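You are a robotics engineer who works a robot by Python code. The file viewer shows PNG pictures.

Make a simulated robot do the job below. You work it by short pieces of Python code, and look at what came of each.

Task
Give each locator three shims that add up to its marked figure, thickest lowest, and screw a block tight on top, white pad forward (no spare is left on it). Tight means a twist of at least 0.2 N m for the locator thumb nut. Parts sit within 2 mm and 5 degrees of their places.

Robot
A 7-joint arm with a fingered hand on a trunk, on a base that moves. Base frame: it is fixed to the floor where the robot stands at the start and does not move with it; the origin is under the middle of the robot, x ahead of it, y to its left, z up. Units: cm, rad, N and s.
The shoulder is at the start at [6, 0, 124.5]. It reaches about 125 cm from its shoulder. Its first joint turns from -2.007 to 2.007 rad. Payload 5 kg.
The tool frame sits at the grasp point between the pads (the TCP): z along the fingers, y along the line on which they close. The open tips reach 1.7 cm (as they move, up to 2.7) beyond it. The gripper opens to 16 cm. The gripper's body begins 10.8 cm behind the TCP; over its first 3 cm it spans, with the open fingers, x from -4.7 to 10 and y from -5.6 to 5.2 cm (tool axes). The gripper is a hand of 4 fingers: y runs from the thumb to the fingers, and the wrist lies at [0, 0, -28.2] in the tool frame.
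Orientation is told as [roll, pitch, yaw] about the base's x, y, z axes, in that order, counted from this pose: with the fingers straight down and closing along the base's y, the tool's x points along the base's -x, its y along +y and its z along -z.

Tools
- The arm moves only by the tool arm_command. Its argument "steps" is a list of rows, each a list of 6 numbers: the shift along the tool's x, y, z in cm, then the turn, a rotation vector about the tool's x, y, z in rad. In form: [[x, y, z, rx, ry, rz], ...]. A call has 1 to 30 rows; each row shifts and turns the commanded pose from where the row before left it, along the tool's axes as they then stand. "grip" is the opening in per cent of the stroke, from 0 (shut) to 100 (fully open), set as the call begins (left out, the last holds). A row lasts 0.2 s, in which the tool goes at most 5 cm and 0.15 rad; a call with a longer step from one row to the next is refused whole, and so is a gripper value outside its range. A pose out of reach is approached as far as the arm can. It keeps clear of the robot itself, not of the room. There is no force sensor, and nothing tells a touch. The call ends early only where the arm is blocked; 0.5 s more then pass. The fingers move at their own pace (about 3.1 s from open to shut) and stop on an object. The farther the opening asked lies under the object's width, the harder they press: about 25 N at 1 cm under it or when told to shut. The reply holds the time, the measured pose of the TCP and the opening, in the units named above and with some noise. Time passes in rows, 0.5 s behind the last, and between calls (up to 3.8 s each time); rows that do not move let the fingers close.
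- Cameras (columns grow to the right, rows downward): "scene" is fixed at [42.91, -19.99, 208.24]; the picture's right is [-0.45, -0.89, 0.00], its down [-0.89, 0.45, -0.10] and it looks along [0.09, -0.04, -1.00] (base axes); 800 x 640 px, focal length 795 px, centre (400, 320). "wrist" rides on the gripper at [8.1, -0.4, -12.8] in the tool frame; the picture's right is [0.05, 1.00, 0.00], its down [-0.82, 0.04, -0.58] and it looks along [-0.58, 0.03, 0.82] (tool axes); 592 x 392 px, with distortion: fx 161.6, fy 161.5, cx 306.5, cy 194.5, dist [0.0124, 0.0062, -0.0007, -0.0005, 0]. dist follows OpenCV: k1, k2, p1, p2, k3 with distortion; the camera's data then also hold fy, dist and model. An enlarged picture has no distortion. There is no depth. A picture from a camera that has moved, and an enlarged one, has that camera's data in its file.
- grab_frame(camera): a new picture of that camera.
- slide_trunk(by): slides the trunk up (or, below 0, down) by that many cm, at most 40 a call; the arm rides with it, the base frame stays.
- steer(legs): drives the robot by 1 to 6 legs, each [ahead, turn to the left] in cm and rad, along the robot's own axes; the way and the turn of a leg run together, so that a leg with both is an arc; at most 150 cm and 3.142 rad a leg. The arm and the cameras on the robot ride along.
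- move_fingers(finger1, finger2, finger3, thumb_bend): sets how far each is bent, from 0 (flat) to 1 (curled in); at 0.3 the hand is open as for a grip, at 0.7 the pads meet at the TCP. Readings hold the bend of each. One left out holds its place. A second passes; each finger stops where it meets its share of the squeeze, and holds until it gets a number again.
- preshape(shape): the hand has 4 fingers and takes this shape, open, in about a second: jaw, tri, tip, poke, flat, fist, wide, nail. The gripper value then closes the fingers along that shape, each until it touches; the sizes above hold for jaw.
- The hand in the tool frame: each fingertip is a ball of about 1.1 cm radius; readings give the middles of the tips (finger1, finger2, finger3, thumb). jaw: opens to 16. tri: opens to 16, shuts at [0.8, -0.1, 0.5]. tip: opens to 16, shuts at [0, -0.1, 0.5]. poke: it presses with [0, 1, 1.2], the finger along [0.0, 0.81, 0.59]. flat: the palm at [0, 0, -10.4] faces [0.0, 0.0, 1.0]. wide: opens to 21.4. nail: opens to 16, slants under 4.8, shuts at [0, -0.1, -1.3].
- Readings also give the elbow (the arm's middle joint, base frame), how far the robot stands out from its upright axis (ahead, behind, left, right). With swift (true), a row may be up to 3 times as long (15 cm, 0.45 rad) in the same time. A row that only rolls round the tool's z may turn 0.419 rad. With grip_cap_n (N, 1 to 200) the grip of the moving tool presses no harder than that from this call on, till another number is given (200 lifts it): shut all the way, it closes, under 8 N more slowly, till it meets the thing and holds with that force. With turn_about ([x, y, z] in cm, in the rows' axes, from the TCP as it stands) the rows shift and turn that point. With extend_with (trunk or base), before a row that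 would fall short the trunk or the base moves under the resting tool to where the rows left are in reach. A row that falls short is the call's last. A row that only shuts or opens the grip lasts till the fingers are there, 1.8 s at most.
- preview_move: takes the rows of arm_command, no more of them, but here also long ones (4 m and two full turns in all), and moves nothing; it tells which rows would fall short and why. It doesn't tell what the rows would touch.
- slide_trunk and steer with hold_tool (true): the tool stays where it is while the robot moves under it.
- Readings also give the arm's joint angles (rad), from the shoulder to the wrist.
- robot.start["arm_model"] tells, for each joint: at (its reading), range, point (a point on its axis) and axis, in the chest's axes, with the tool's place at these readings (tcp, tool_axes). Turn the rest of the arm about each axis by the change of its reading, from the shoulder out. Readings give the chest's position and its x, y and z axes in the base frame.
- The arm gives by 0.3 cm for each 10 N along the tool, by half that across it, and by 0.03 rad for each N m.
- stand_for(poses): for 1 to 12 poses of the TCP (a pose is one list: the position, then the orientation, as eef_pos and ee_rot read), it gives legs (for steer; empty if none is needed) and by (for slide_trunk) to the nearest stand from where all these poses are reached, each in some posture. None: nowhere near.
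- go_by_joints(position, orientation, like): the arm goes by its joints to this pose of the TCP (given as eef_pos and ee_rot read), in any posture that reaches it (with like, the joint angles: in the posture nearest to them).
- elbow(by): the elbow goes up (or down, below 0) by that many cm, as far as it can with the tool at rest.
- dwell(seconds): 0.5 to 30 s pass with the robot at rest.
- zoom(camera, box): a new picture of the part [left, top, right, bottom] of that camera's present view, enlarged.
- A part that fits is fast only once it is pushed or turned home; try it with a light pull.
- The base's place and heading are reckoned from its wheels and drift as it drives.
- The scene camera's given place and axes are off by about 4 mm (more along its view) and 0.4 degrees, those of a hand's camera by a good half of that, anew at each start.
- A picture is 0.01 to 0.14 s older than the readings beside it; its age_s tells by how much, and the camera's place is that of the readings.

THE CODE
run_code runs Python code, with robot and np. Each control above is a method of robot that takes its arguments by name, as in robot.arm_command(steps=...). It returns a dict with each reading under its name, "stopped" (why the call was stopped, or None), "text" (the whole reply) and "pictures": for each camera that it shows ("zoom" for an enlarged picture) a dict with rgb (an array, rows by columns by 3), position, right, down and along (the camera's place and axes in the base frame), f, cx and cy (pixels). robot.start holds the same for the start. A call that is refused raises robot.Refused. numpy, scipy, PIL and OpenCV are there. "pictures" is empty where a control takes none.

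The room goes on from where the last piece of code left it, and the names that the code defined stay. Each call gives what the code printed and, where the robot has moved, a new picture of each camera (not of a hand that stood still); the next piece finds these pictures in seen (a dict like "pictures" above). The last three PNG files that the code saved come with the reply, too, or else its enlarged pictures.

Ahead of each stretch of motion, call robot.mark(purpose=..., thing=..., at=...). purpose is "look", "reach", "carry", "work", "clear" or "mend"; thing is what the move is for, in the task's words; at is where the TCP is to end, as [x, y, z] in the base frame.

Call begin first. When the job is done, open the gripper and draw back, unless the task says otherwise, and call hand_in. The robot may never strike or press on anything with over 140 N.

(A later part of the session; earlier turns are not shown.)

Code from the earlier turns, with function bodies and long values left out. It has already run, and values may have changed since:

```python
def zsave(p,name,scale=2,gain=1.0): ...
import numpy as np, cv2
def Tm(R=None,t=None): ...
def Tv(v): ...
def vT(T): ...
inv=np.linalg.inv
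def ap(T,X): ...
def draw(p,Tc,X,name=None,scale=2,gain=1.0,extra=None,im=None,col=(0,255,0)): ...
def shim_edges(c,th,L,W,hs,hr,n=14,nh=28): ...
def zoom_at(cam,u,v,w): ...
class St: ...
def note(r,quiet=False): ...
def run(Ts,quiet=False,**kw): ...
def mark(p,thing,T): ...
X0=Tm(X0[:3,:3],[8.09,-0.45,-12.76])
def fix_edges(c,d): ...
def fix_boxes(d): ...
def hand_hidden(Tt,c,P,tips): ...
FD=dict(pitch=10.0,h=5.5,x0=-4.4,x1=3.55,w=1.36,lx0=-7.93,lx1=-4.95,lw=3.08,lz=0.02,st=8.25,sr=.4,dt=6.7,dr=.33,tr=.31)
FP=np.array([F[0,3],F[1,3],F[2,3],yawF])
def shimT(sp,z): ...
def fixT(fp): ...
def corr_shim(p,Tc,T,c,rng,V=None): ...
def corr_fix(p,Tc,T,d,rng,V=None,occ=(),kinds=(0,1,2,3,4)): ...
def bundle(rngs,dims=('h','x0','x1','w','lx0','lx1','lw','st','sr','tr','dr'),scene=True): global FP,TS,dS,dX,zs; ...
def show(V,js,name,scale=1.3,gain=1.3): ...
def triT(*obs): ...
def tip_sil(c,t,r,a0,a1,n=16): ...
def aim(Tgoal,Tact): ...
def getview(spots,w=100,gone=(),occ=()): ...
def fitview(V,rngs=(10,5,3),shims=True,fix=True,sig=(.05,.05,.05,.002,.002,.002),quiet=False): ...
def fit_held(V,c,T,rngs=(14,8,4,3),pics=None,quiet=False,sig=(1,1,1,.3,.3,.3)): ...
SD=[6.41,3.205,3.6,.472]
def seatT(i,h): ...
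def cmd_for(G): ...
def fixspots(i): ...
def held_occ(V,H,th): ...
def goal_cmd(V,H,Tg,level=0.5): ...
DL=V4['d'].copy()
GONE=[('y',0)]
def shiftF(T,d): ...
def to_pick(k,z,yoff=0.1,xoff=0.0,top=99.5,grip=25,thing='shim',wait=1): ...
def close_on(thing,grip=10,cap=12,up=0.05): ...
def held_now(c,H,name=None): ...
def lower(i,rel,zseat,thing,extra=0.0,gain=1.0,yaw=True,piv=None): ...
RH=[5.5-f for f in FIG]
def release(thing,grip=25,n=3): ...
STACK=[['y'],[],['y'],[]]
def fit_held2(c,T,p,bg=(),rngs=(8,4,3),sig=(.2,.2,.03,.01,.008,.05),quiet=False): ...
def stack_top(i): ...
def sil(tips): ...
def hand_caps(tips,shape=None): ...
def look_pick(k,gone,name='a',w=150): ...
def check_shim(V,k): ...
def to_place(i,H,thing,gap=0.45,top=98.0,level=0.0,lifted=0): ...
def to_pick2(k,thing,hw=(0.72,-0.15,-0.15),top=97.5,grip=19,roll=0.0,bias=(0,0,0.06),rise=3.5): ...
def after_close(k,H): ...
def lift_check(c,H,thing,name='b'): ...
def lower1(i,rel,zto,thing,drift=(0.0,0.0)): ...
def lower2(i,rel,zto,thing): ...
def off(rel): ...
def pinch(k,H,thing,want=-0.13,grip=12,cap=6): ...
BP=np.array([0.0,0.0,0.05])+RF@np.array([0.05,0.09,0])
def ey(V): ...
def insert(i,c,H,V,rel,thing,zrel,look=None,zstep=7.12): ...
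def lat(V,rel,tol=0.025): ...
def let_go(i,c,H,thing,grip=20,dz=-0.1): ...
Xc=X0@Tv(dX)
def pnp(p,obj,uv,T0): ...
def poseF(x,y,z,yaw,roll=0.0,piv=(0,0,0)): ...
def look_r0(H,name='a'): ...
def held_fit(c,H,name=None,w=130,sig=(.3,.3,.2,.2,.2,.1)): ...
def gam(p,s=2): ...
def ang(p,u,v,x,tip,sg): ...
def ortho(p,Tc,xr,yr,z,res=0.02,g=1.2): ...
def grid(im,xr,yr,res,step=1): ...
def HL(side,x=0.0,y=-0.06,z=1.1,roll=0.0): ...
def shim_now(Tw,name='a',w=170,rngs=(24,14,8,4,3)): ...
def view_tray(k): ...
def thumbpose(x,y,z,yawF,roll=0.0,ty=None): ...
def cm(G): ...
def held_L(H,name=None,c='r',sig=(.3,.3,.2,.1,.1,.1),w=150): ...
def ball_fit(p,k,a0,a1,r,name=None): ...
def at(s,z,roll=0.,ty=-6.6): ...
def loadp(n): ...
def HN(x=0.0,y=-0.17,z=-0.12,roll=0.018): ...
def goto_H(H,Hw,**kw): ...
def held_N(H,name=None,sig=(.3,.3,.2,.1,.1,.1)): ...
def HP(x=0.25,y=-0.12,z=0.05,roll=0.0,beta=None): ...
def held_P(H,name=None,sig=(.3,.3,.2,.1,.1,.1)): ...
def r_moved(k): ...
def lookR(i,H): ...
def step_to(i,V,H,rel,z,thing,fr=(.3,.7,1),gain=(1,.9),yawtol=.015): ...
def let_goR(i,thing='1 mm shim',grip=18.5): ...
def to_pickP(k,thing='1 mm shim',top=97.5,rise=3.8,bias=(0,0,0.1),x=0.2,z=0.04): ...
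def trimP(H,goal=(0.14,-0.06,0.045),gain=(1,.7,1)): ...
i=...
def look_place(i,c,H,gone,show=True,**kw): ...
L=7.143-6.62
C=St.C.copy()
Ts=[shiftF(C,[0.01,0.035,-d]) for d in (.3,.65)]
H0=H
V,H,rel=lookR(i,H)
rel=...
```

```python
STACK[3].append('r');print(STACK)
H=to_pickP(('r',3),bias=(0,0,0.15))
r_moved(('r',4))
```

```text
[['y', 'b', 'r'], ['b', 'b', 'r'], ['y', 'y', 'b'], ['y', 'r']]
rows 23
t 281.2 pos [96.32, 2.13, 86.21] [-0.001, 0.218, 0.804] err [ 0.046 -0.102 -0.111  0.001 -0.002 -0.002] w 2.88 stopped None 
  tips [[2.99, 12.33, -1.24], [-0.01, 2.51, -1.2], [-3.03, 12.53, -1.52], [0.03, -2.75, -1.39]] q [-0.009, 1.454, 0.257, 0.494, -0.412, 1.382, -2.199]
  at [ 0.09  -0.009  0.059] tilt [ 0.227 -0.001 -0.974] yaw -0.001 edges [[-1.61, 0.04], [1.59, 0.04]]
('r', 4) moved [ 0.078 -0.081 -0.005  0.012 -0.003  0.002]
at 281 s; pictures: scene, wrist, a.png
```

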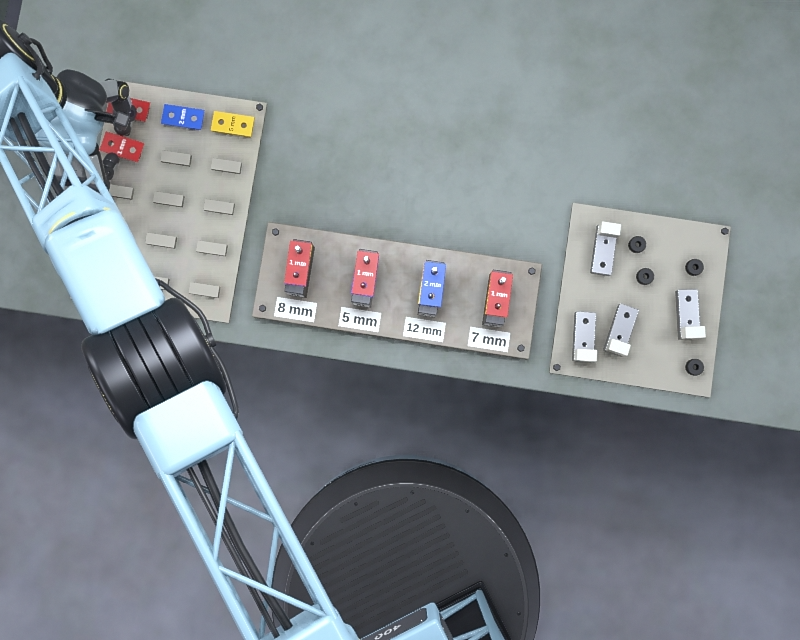

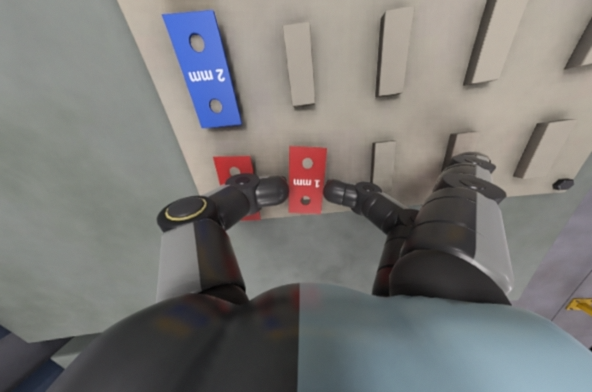

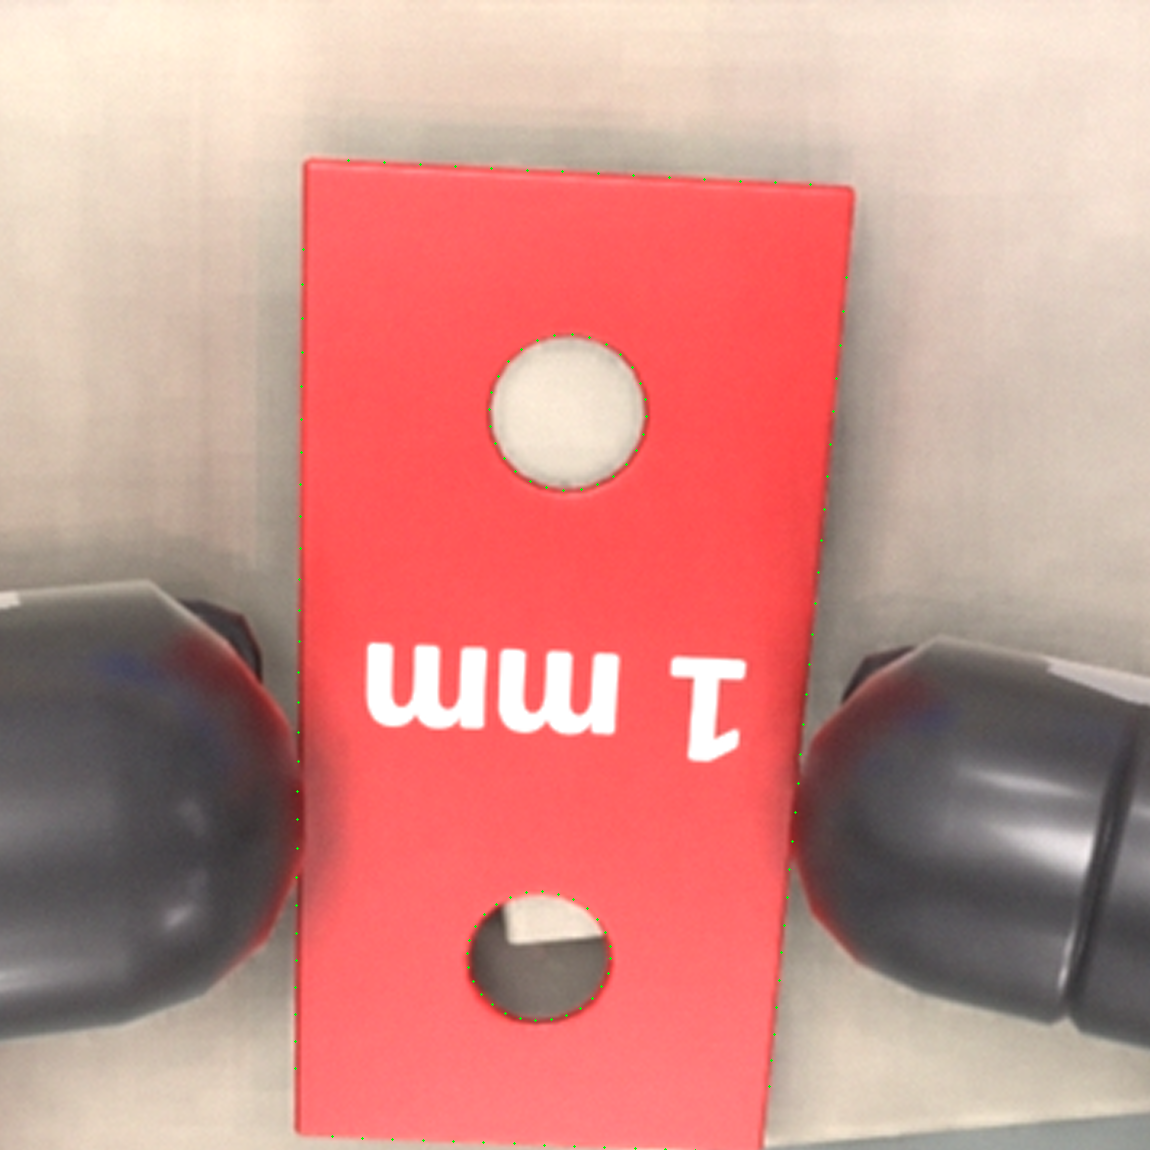

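```python
T1=St.C.copy()
mark('reach','1 mm shim',T1)
r=run([T1]*4,grip=11.5,grip_cap_n=1.5)
H=held_P(H,'a')
```

```text
t 282.6 pos [96.16, 1.95, 86.27] [-0.002, 0.218, 0.804] err [ 0.294 -0.112 -0.117  0.002 -0.002 -0.002] w 2.41 stopped None 
  tips [[2.95, 12.2, -1.18], [-0.01, 2.31, -1.08], [-3.02, 11.89, -1.0], [0.02, -2.47, -1.37]] q [-0.009, 1.452, 0.257, 0.497, -0.412, 1.381, -2.199]
  at [ 0.087 -0.007  0.109] tilt [ 0.226 -0.014 -0.974] yaw -0.0 edges [[-1.61, 0.11], [1.59, 0.07]]
at 283 s; pictures: scene, wrist, a.png
```

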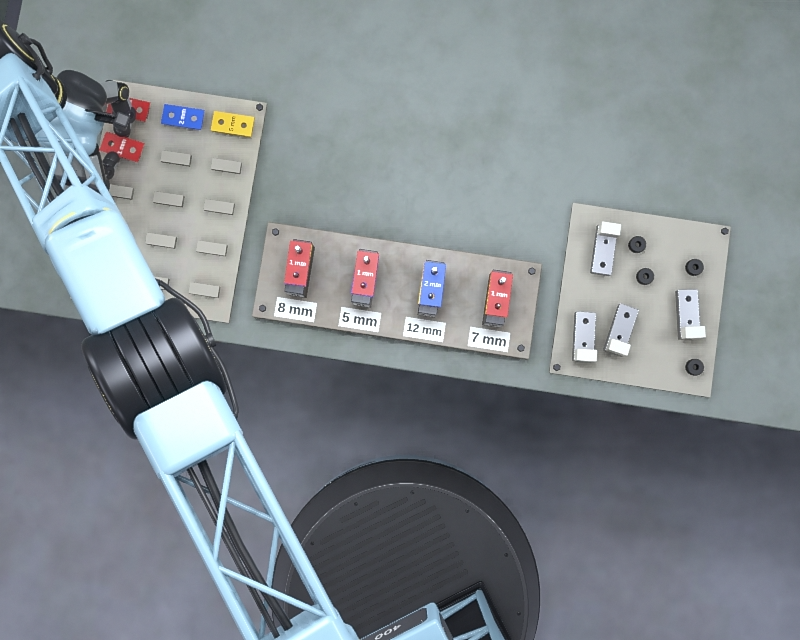

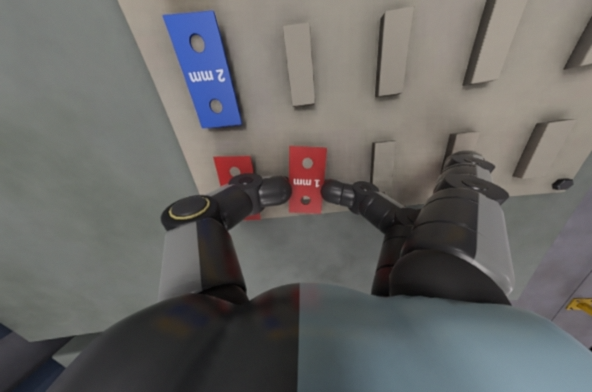

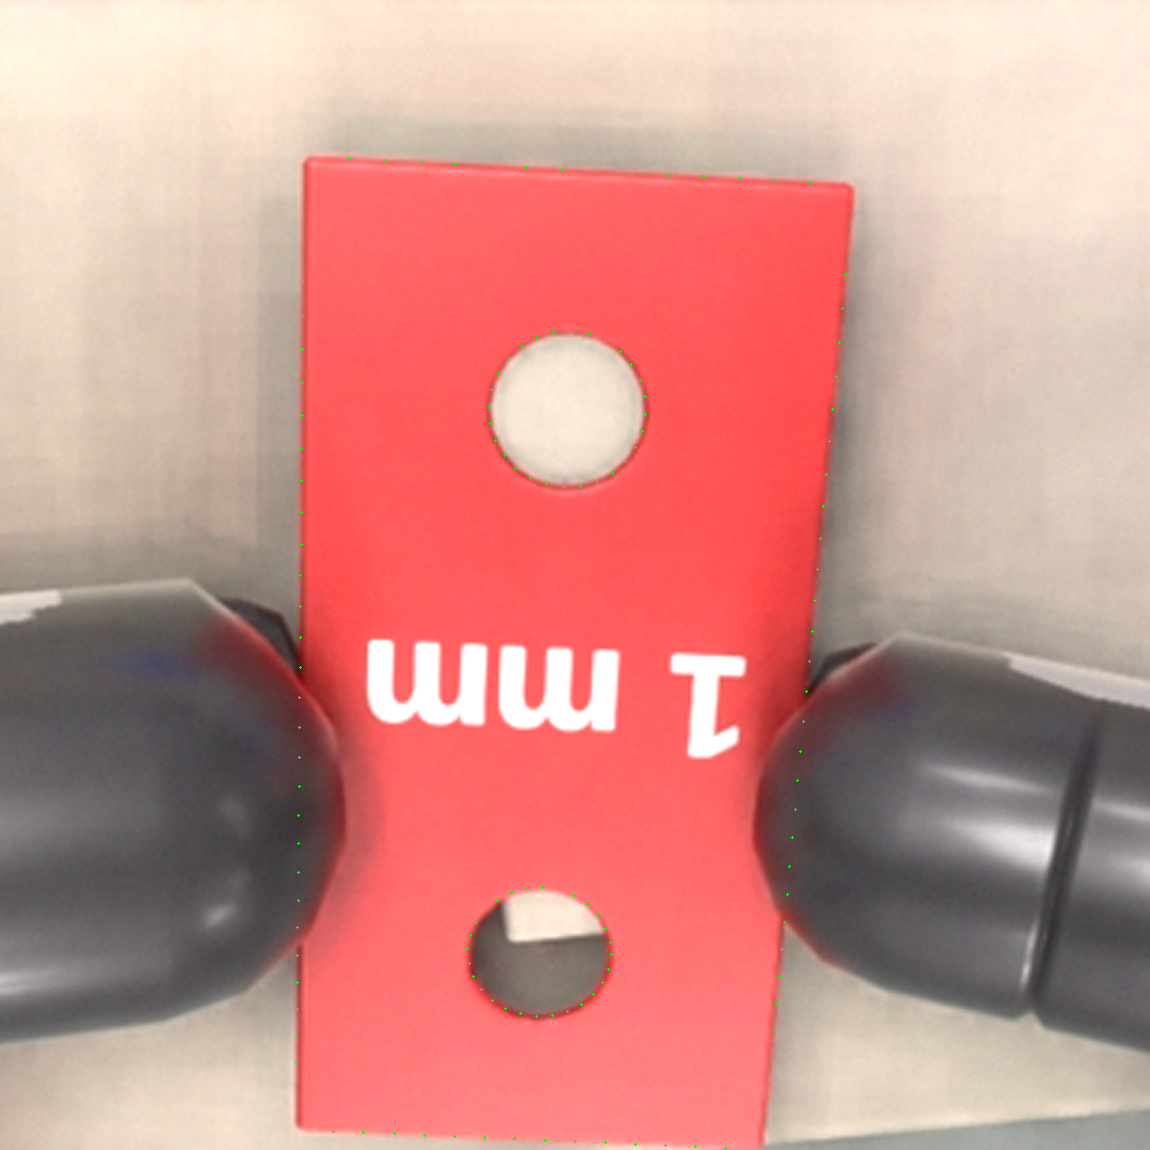

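```python
r=robot.move_fingers(finger1=0,finger3=0);note(r)
H=held_P(H)
C=St.C.copy()
Ts=[Tm(t=[0,0,d])@C for d in (.2,)]
mark('carry','1 mm shim',Ts[-1]);run(Ts)
H0=H;H=held_P(H,'a');e=vT(inv(H0)@H);print(e)
```

```text
t 283.5 pos [96.16, 1.95, 86.27] [-0.002, 0.218, 0.804] err [ 0.294 -0.112 -0.117  0.002 -0.002 -0.002] w 13.51 stopped None 
  tips [[2.98, 12.18, -1.35], [-0.01, 2.31, -1.08], [-2.96, 12.17, -1.33], [0.02, -2.47, -1.37]] q [-0.009, 1.452, 0.257, 0.497, -0.412, 1.381, -2.199]
  at [ 0.086 -0.009  0.109] tilt [ 0.226 -0.013 -0.974] yaw -0.001 edges [[-1.61, 0.11], [1.59, 0.07]]
t 284.1 pos [96.2, 1.97, 86.42] [-0.002, 0.218, 0.804] err [ 0.242 -0.127 -0.077  0.002 -0.002 -0.002] w 13.52 stopped None 
  tips [[2.98, 12.18, -1.35], [-0.01, 2.31, -1.08], [-2.96, 12.17, -1.33], [0.02, -2.47, -1.37]] q [-0.009, 1.45, 0.257, 0.497, -0.41, 1.382, -2.199]
  at [ 0.084 -0.014  0.119] tilt [ 0.226 -0.015 -0.974] yaw -0.001 edges [[-1.61, 0.12], [1.59, 0.08]]
[ 0.    -0.005 -0.01   0.002  0.    -0.   ]
at 284 s; pictures: scene, wrist, a.png
```

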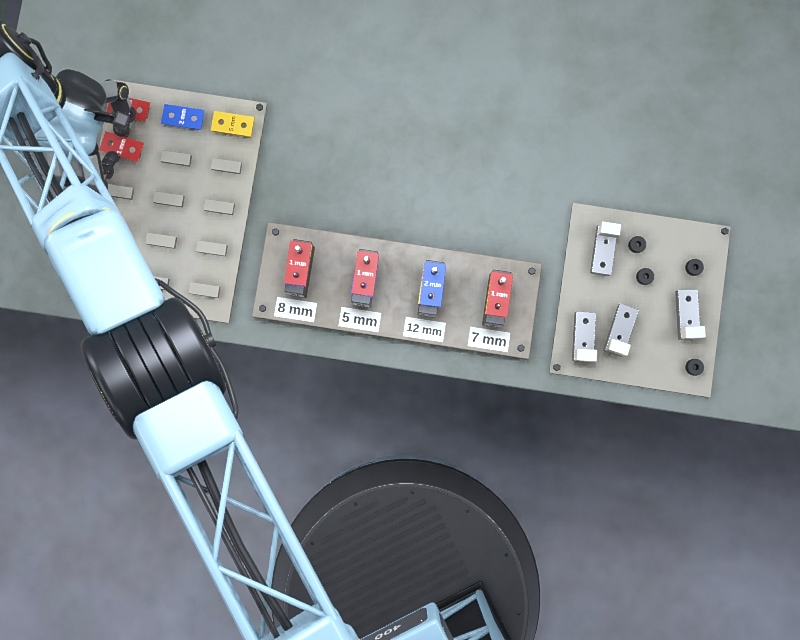

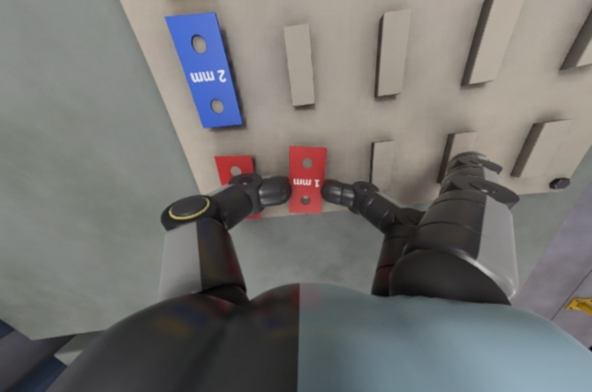

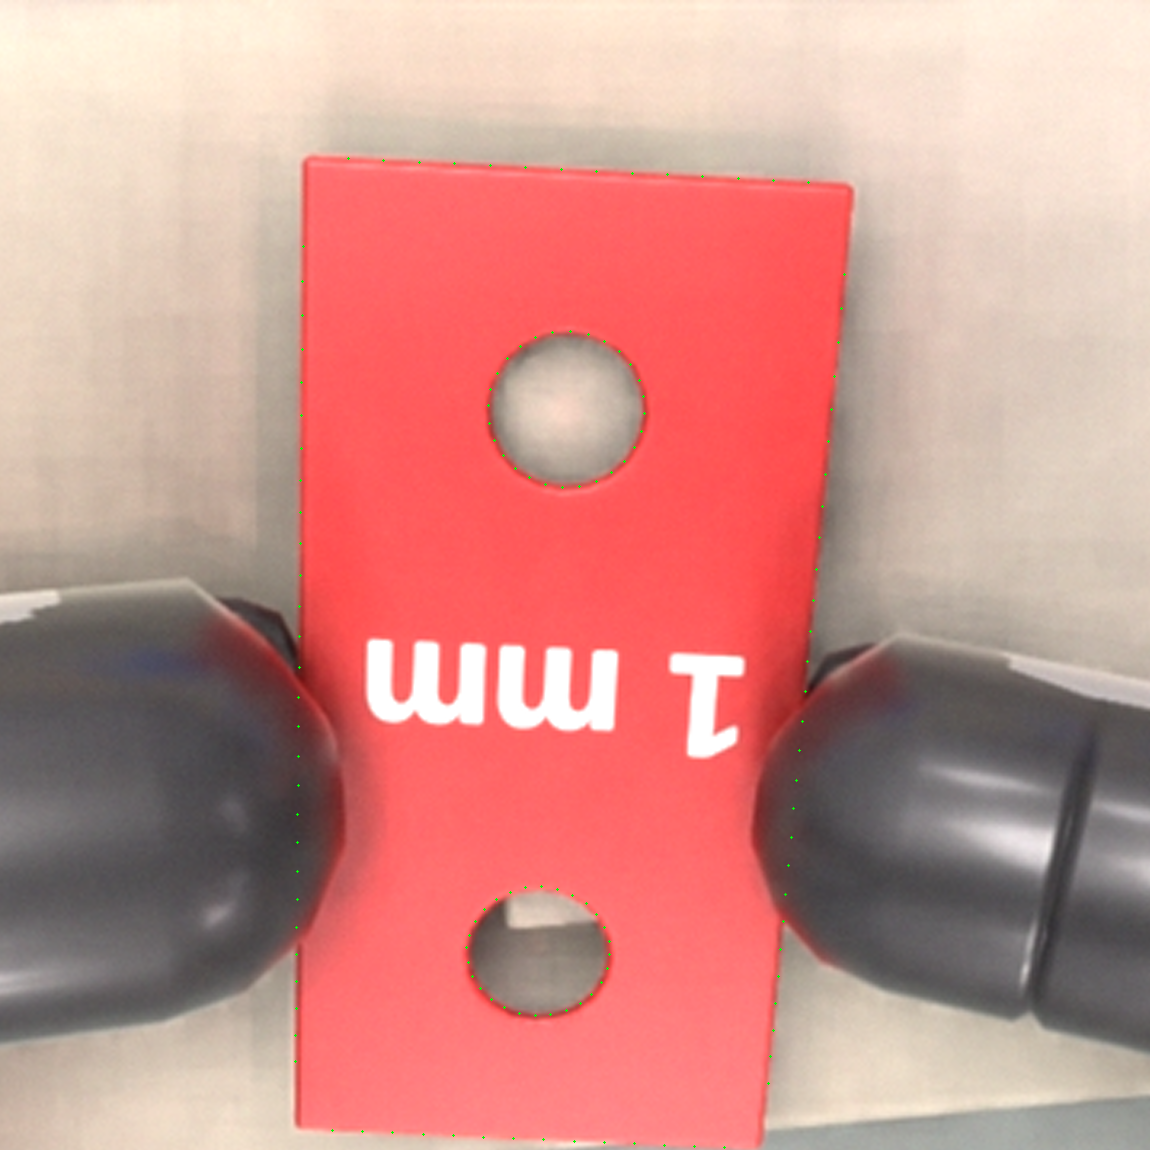

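```python
Hs=[held_P(H) for _ in range(2)]
r=robot.dwell(seconds=2)
Hs+=[held_P(H) for _ in range(2)]
```

```text
at [ 0.083 -0.013  0.12 ] tilt [ 0.227 -0.014 -0.974] yaw -0.001 edges [[-1.61, 0.12], [1.59, 0.08]]
  at [ 0.085 -0.014  0.118] tilt [ 0.226 -0.016 -0.974] yaw -0.001 edges [[-1.61, 0.12], [1.59, 0.07]]
  at [ 0.085 -0.014  0.117] tilt [ 0.226 -0.015 -0.974] yaw -0.001 edges [[-1.61, 0.12], [1.59, 0.07]]
  at [ 0.084 -0.014  0.119] tilt [ 0.226 -0.016 -0.974] yaw -0.001 edges [[-1.61, 0.13], [1.59, 0.07]]
at 286 s; pictures: scene, wrist, 1239_zoom.png, 1241_zoom.png, 1242_zoom.png
```

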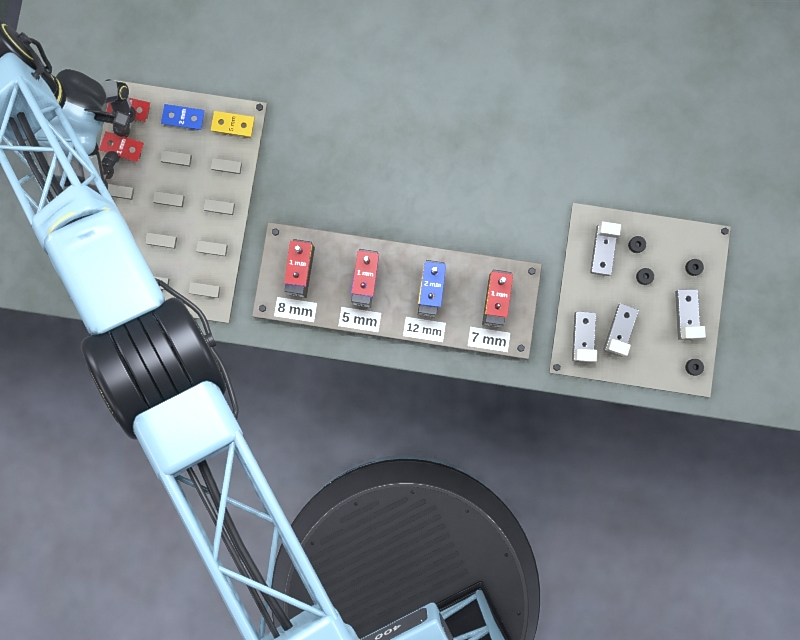

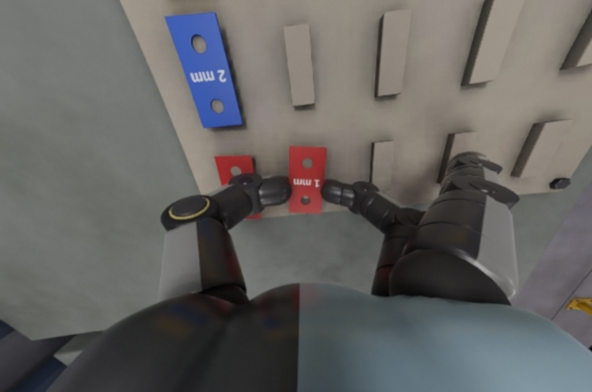

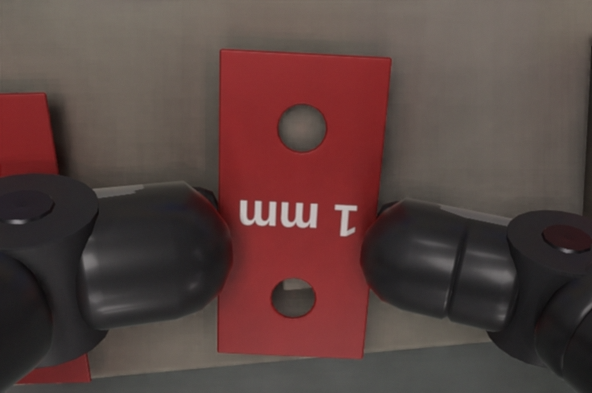

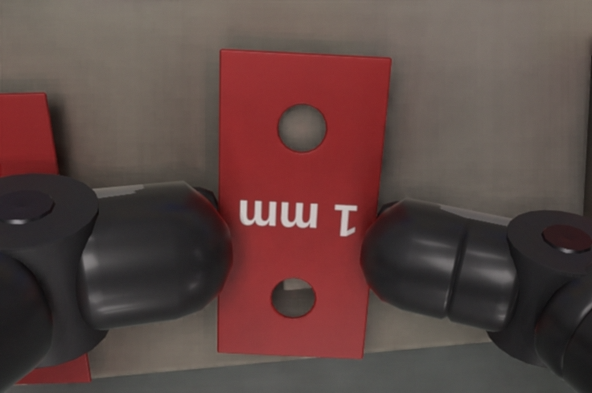

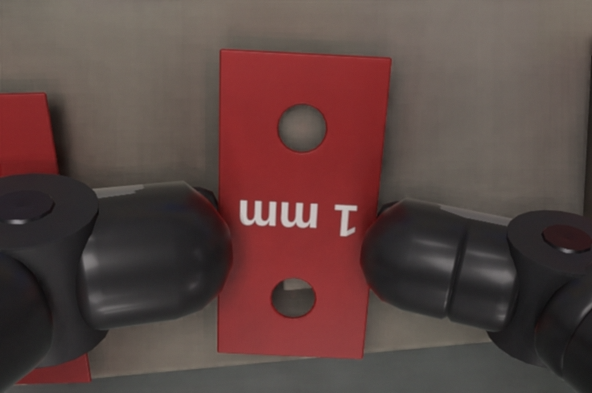

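```python
GONE.append(('r',3));i=3;BIAS=BP+np.array([-0.05,0,0]);H=Hs[-1];Hc=H.copy()
to_place(i,H,'1 mm shim',gap=0.45,level=1.0,lifted=0.2)
V,H,rel=lookR(i,H);print('   slip',vT(inv(Hc)@H))
```

```text
rows 24
t 291.3 pos [48.79, -39.44, 95.43] [-0.02, 0.229, -0.624] err [-0.014 -0.144 -0.275  0.003  0.001  0.002] w 13.54 stopped None 
  tips [[2.98, 12.18, -1.35], [0.03, 2.3, -1.22], [-2.96, 12.17, -1.33], [0.02, -2.47, -1.37]] q [0.723, 0.716, -0.002, 1.859, -0.058, 0.794, -1.628]
view n 268 med 0.28 d [0.156 0.105 0.068 0.002 0.004 0.001] act [ 48.855 -39.262  95.324] [-0.022  0.231 -0.626]
held n 72 med 0.15 pos [ 0.022 -0.035  0.124] rot [-0.014 -0.201 -0.002]
in fixture [ 0.076 -0.039  8.834 -0.007  0.03  -0.001] stud hole [ 0.075 -0.042  0.489] seat 5.3999999999999995
   slip [ 0.06  -0.021 -0.018 -0.002  0.027  0.001]
at 291 s; pictures: scene, wrist, a.png
```

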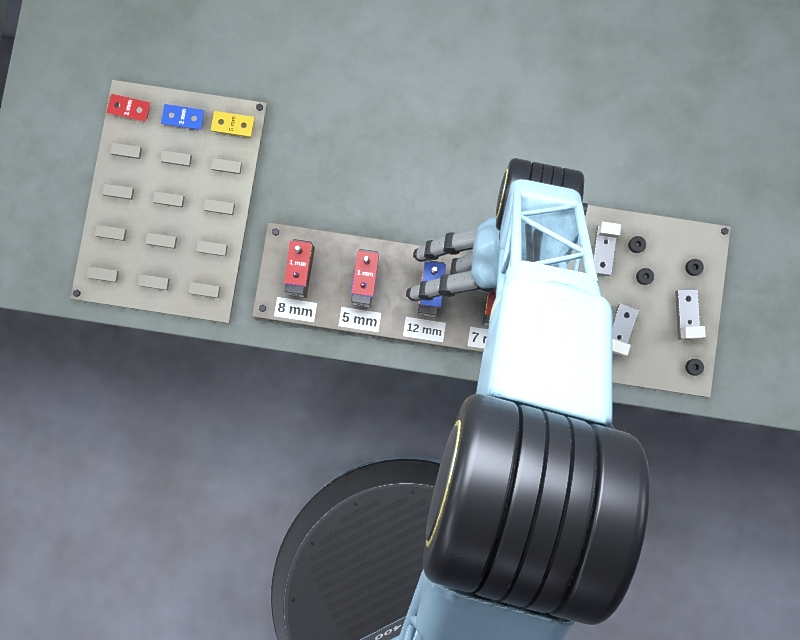

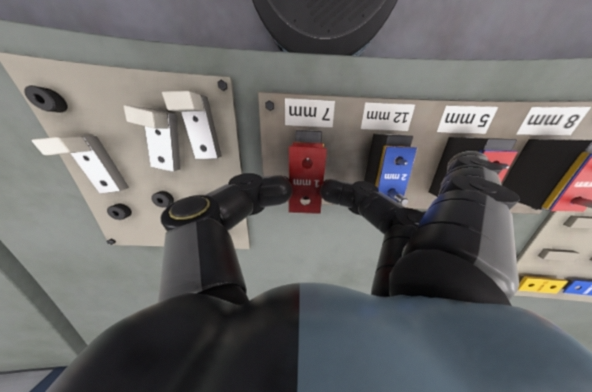

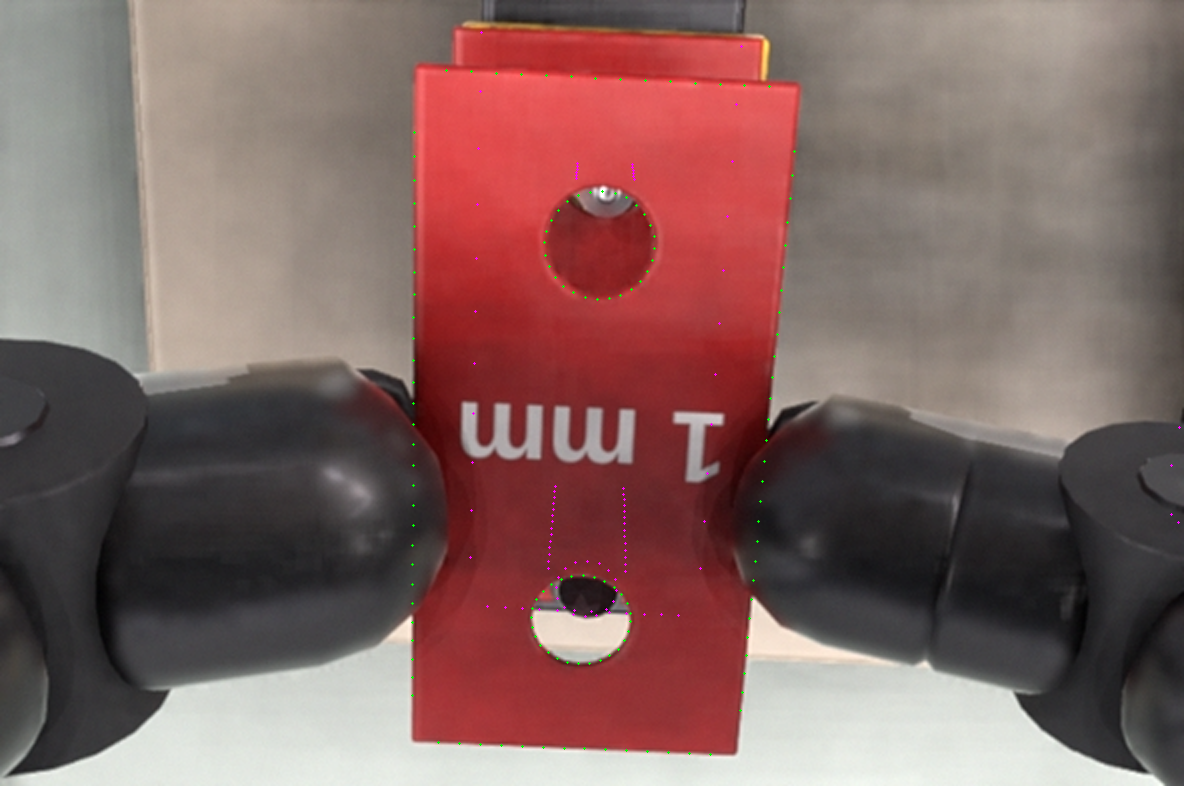

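```python
V,H,rel=step_to(i,V,H,rel,8.3,'1 mm shim',fr=(.5,1),gain=(.9,1))
```

```text
view n 243 med 0.22 d [-0.045  0.124  0.062  0.     0.002  0.   ] act [ 48.791 -39.27   94.735] [-0.022  0.231 -0.626]
held n 65 med 0.12 pos [-0.003 -0.034  0.123] rot [-0.012 -0.188 -0.002]
in fixture [ 0.053 -0.082  8.24  -0.009  0.043 -0.001] stud hole [ 0.051 -0.085 -0.128] seat 5.3999999999999995
   slip [ 0.024  0.    -0.004 -0.001  0.013  0.   ]
at 292 s; pictures: scene, wrist, a.png
```

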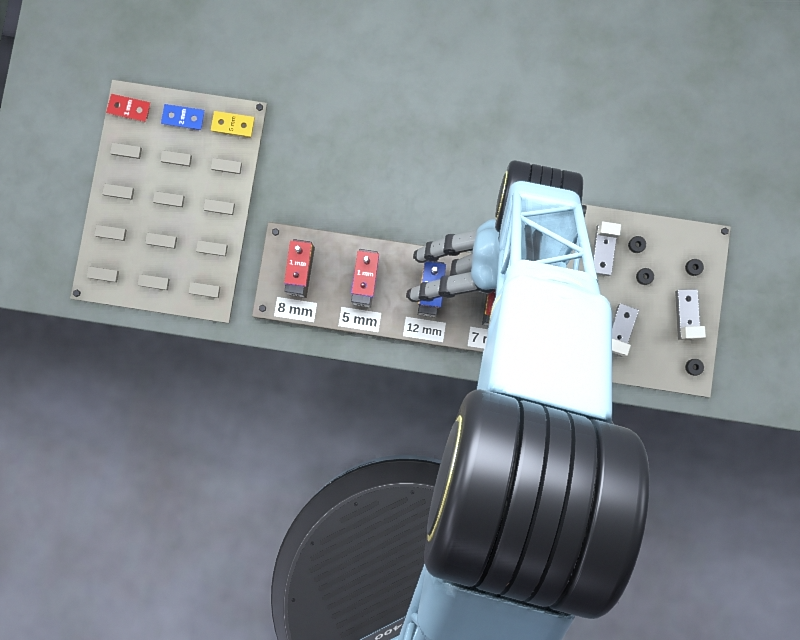

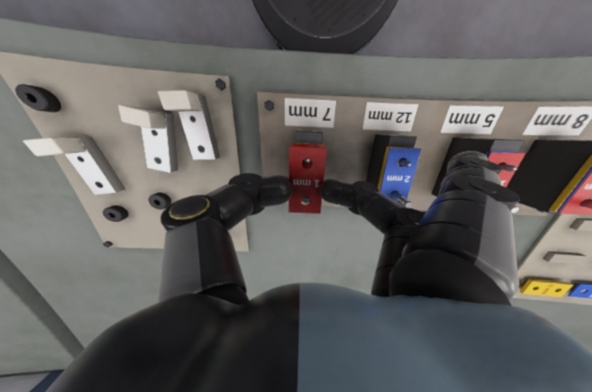

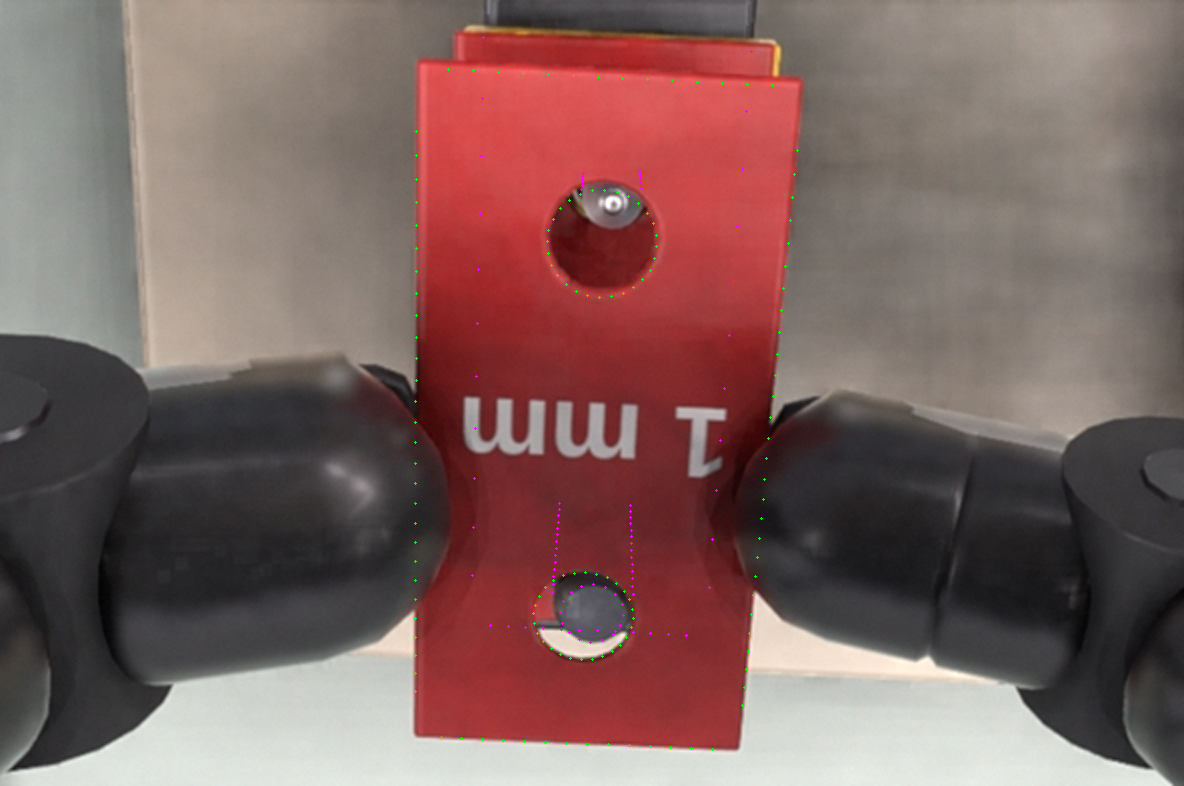

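```python
C=St.C.copy();L=8.19-7.12
Ts=[shiftF(C,[-0.03,0.06,-L*s]) for s in (.08,.4,.75,1)];mark('carry','1 mm shim',Ts[-1]);run(Ts,quiet=True)
H=Hc@Tv(np.array([0.02,-0.02,-0.01,0,0.015,0]))
H0=H;V,H,rel=look_place(i,'r',H,GONE,sig=(.05,.2,.02,.02,.015,.05));print('   slip',vT(inv(H0)@H))
```

```text
view n 248 med 0.14 d [ 0.052  0.094  0.161  0.     0.002 -0.001] act [ 48.775 -39.164  93.719] [-0.02   0.23  -0.625]
held n 23 med 0.13 pos [ 0.062 -0.026  0.126] rot [-0.019 -0.214  0.031]
in fixture [-0.086  0.003  7.235 -0.004  0.016 -0.035] stud hole [-0.087 -0.059 -1.084] seat 5.3999999999999995
   slip [ 0.     0.008 -0.001 -0.    -0.    -0.032]
at 293 s; pictures: scene, wrist, a.png
```

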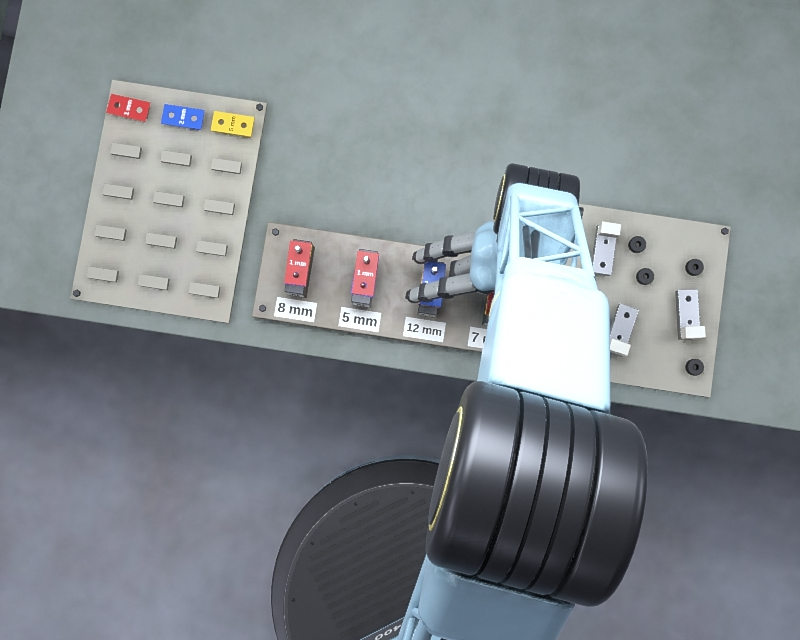

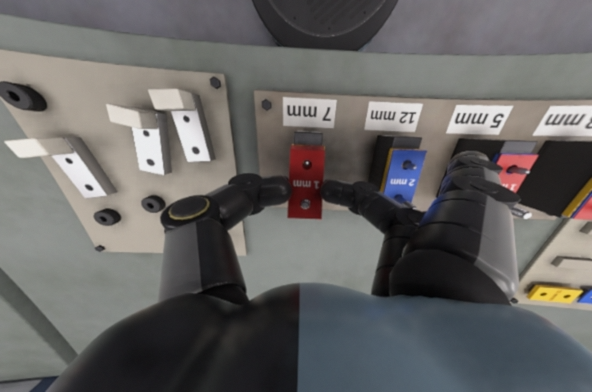

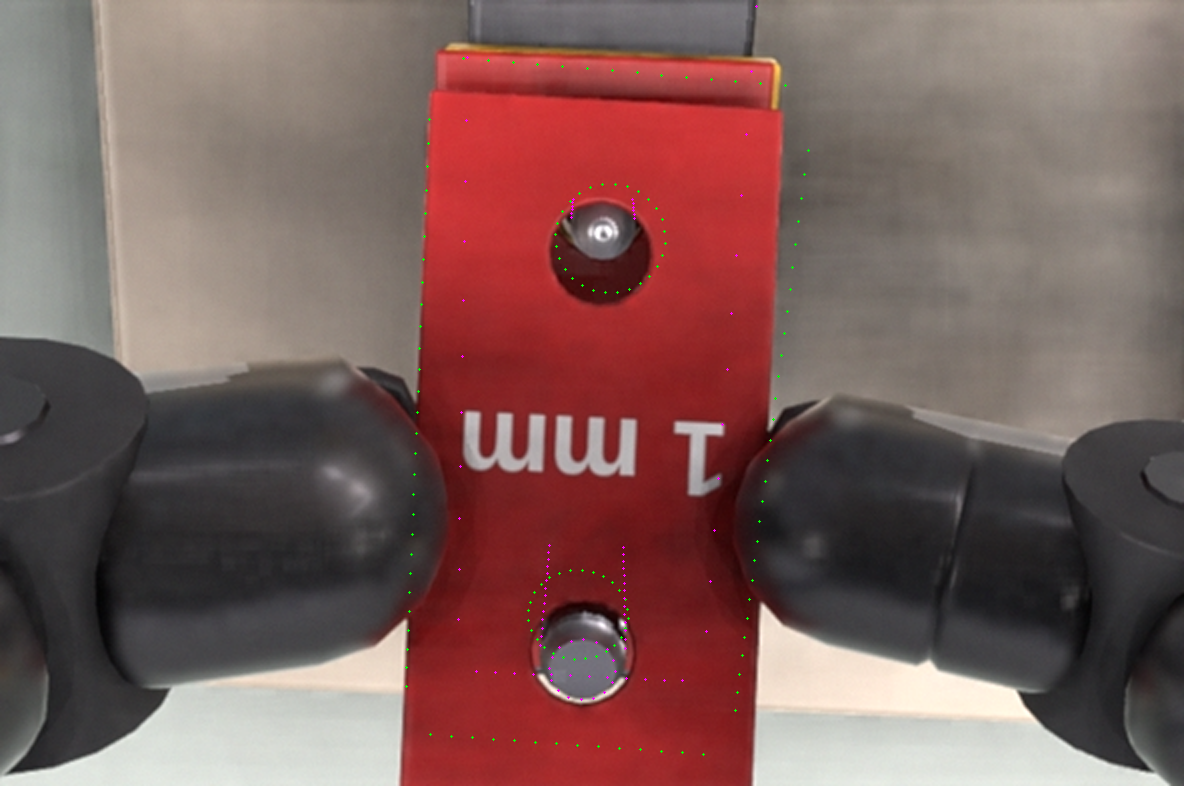

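```python
p=zoom_at('wrist',306,182,130)
best=None
for th in (-.25,-.35,-.45):
    Hs_=H0@Tv(np.array([0.05,0,0,0,th,0]))
    H2=fit_held2('r',Hs_,p,[(inv(V['A'])@seatT(i,0),(-3.2,-1.6,RH[i]),(3.2,1.6,stack_top(i)))],rngs=(24,14,8,4,3),sig=(.3,.3,.2,.05,.2,.05))
    rel2=inv(seatT(i,0))@V['A']@H2;print(vT(rel2),off(rel2))
im=draw(p,Xc,ap(H2,shim_edges(ap(inv(H2),X0[:3,3]),.1,*SD)[0]),None,2,1.5)
draw(p,V['Tc'],ap(fixT(FP),fix_edges(ap(inv(fixT(FP)),V['Tc'][:3,3]),FD)[0]),'a',2,im=im,col=(255,0,255))
p2=zoom_at('wrist',305,203,50);zsave(p2,'b',2,1.5)
print(SD)
```

```text
held n 65 med 0.13 pos [-0.168 -0.038  0.083] rot [ 0.005 -0.586  0.006]
[ 0.148 -0.01   7.224 -0.025 -0.356 -0.004] [ 0.036 -0.008  7.851]
held n 65 med 0.12 pos [-0.168 -0.038  0.083] rot [ 0.005 -0.587  0.006]
[ 0.148 -0.01   7.224 -0.026 -0.357 -0.004] [ 0.035 -0.008  7.853]
held n 65 med 0.12 pos [-0.167 -0.038  0.083] rot [ 0.005 -0.587  0.006]
[ 0.147 -0.01   7.225 -0.026 -0.357 -0.004] [ 0.033 -0.008  7.855]
[6.4, 3.2, 3.6, 0.475]
at 293 s; pictures: a.png, b.png
```

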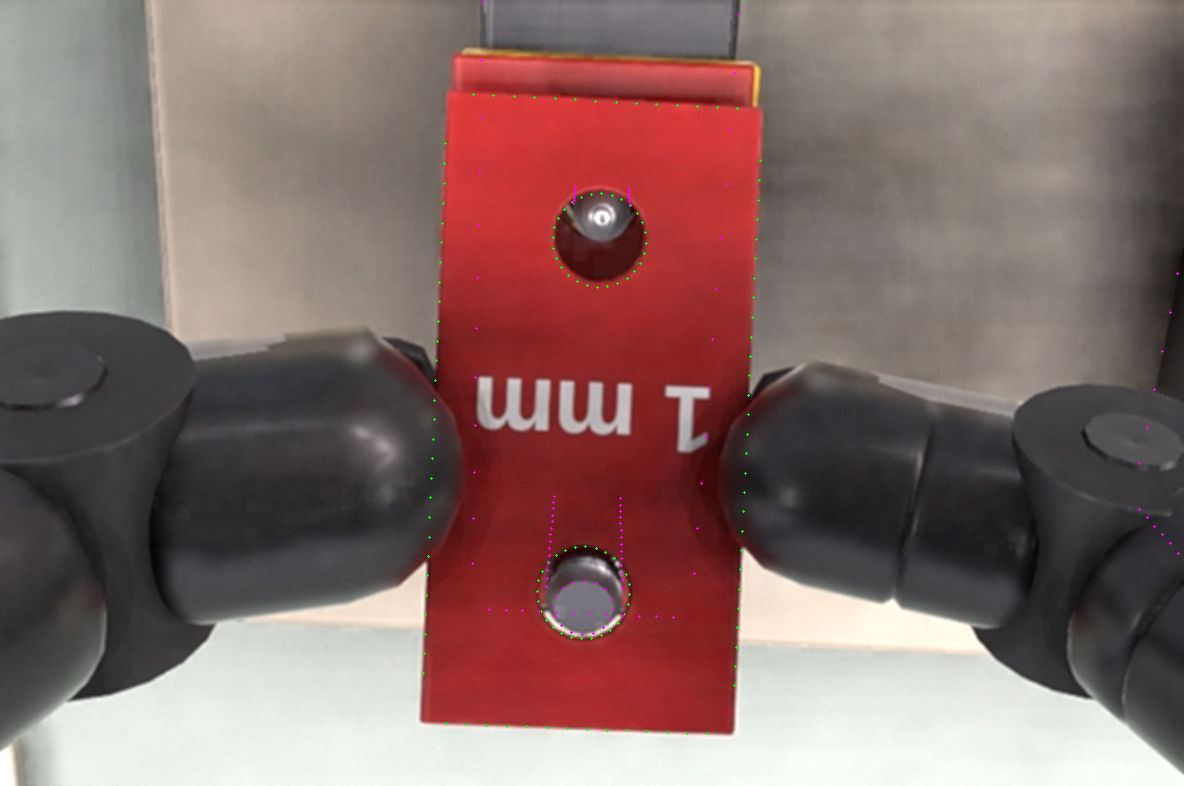

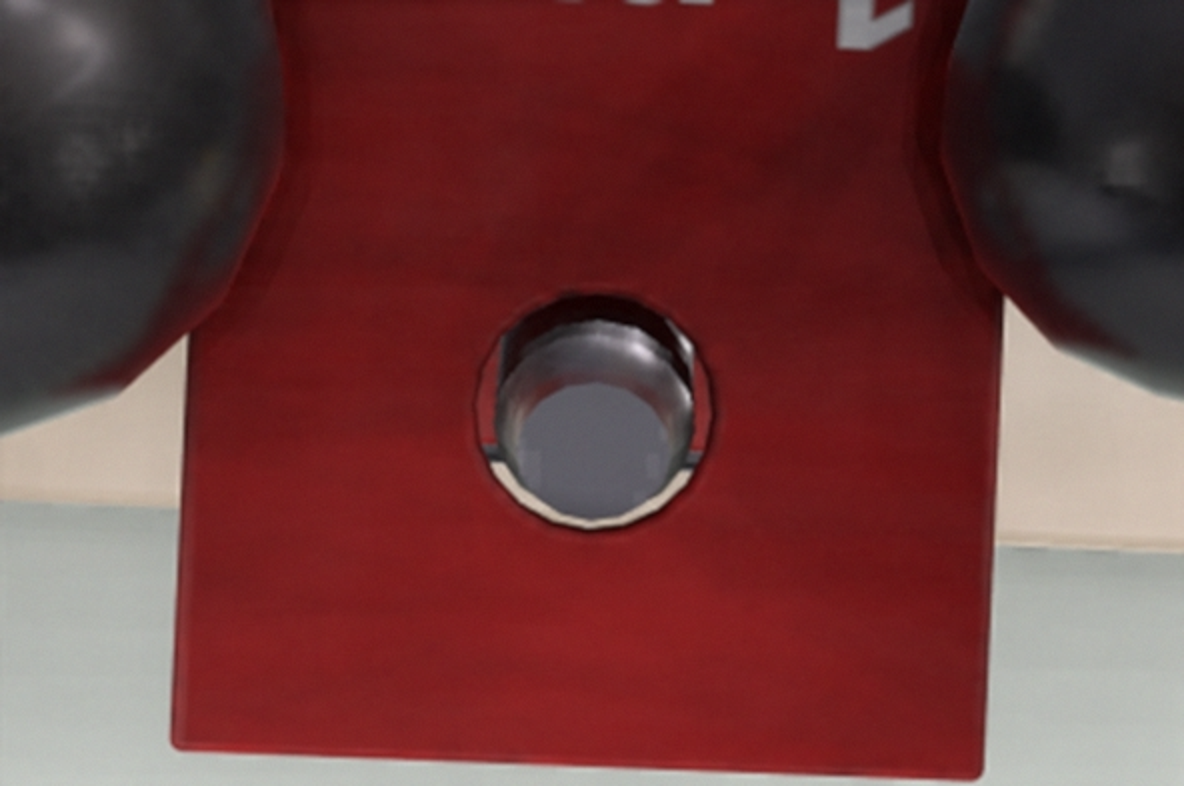

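```python
def lookW(i,H,show='a'):
    V=getview(fixspots(i)[1:],gone=GONE);p=zoom_at('wrist',306,182,130);V['pics'].append(p);V['d']=DL.copy()
    V['occ']=held_occ(V,H,.1)+[(seatT(j,0),(-3.2,-1.6,RH[j]),(3.2,1.6,stack_top(j))) for j in range(4) if STACK[j]]
    fitview(V,sig=(.2,.2,.2,.003,.003,.003),rngs=(14,7,4,3))
    bg=[(inv(V['A'])@seatT(i,0),(-3.2,-1.6,RH[i]),(3.2,1.6,stack_top(i)))]
    for th in (-.12,0,.12):
        H2=fit_held2('r',H@Tv(np.array([0,0,0,0,th,0.])),p,bg,rngs=(24,14,8,4,3),sig=(.3,.3,.2,.05,.2,.05),quiet=True)
        rel=inv(seatT(i,0))@V['A']@H2;print(vT(rel),off(rel),H2[:3,3].round(2))
        if th==0: out=(V,H2,rel)
    im=draw(p,Xc,ap(out[1],shim_edges(ap(inv(out[1]),X0[:3,3]),.1,*SD)[0]),None,2,1.5)
    draw(p,V['Tc'],ap(fixT(FP),fix_edges(ap(inv(fixT(FP)),V['Tc'][:3,3]),FD)[0]),show,2,im=im,col=(255,0,255))
    return out
H=H2
C=St.C.copy()
Ts=[shiftF(C,[-0.04,0,-0.08]),shiftF(C,[-0.05,0,-0.28])];mark('mend','1 mm shim',Ts[-1]);run(Ts,quiet=True)
V,H,rel=lookW(i,H)
```

```text
view n 241 med 0.22 d [ 0.042  0.038  0.03   0.001  0.002 -0.   ] act [ 48.702 -39.136  93.572] [-0.019  0.229 -0.625]
[ 0.15  -0.012  7.22  -0.034 -0.356 -0.005] [ 0.037 -0.01   7.848] [-0.21 -0.02 -0.07]
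[ 0.15  -0.012  7.22  -0.034 -0.355 -0.005] [ 0.038 -0.01   7.846] [-0.21 -0.02 -0.07]
[ 0.151 -0.012  7.22  -0.034 -0.355 -0.005] [ 0.039 -0.01   7.845] [-0.21 -0.02 -0.07]
at 294 s; pictures: scene, wrist, a.png
```

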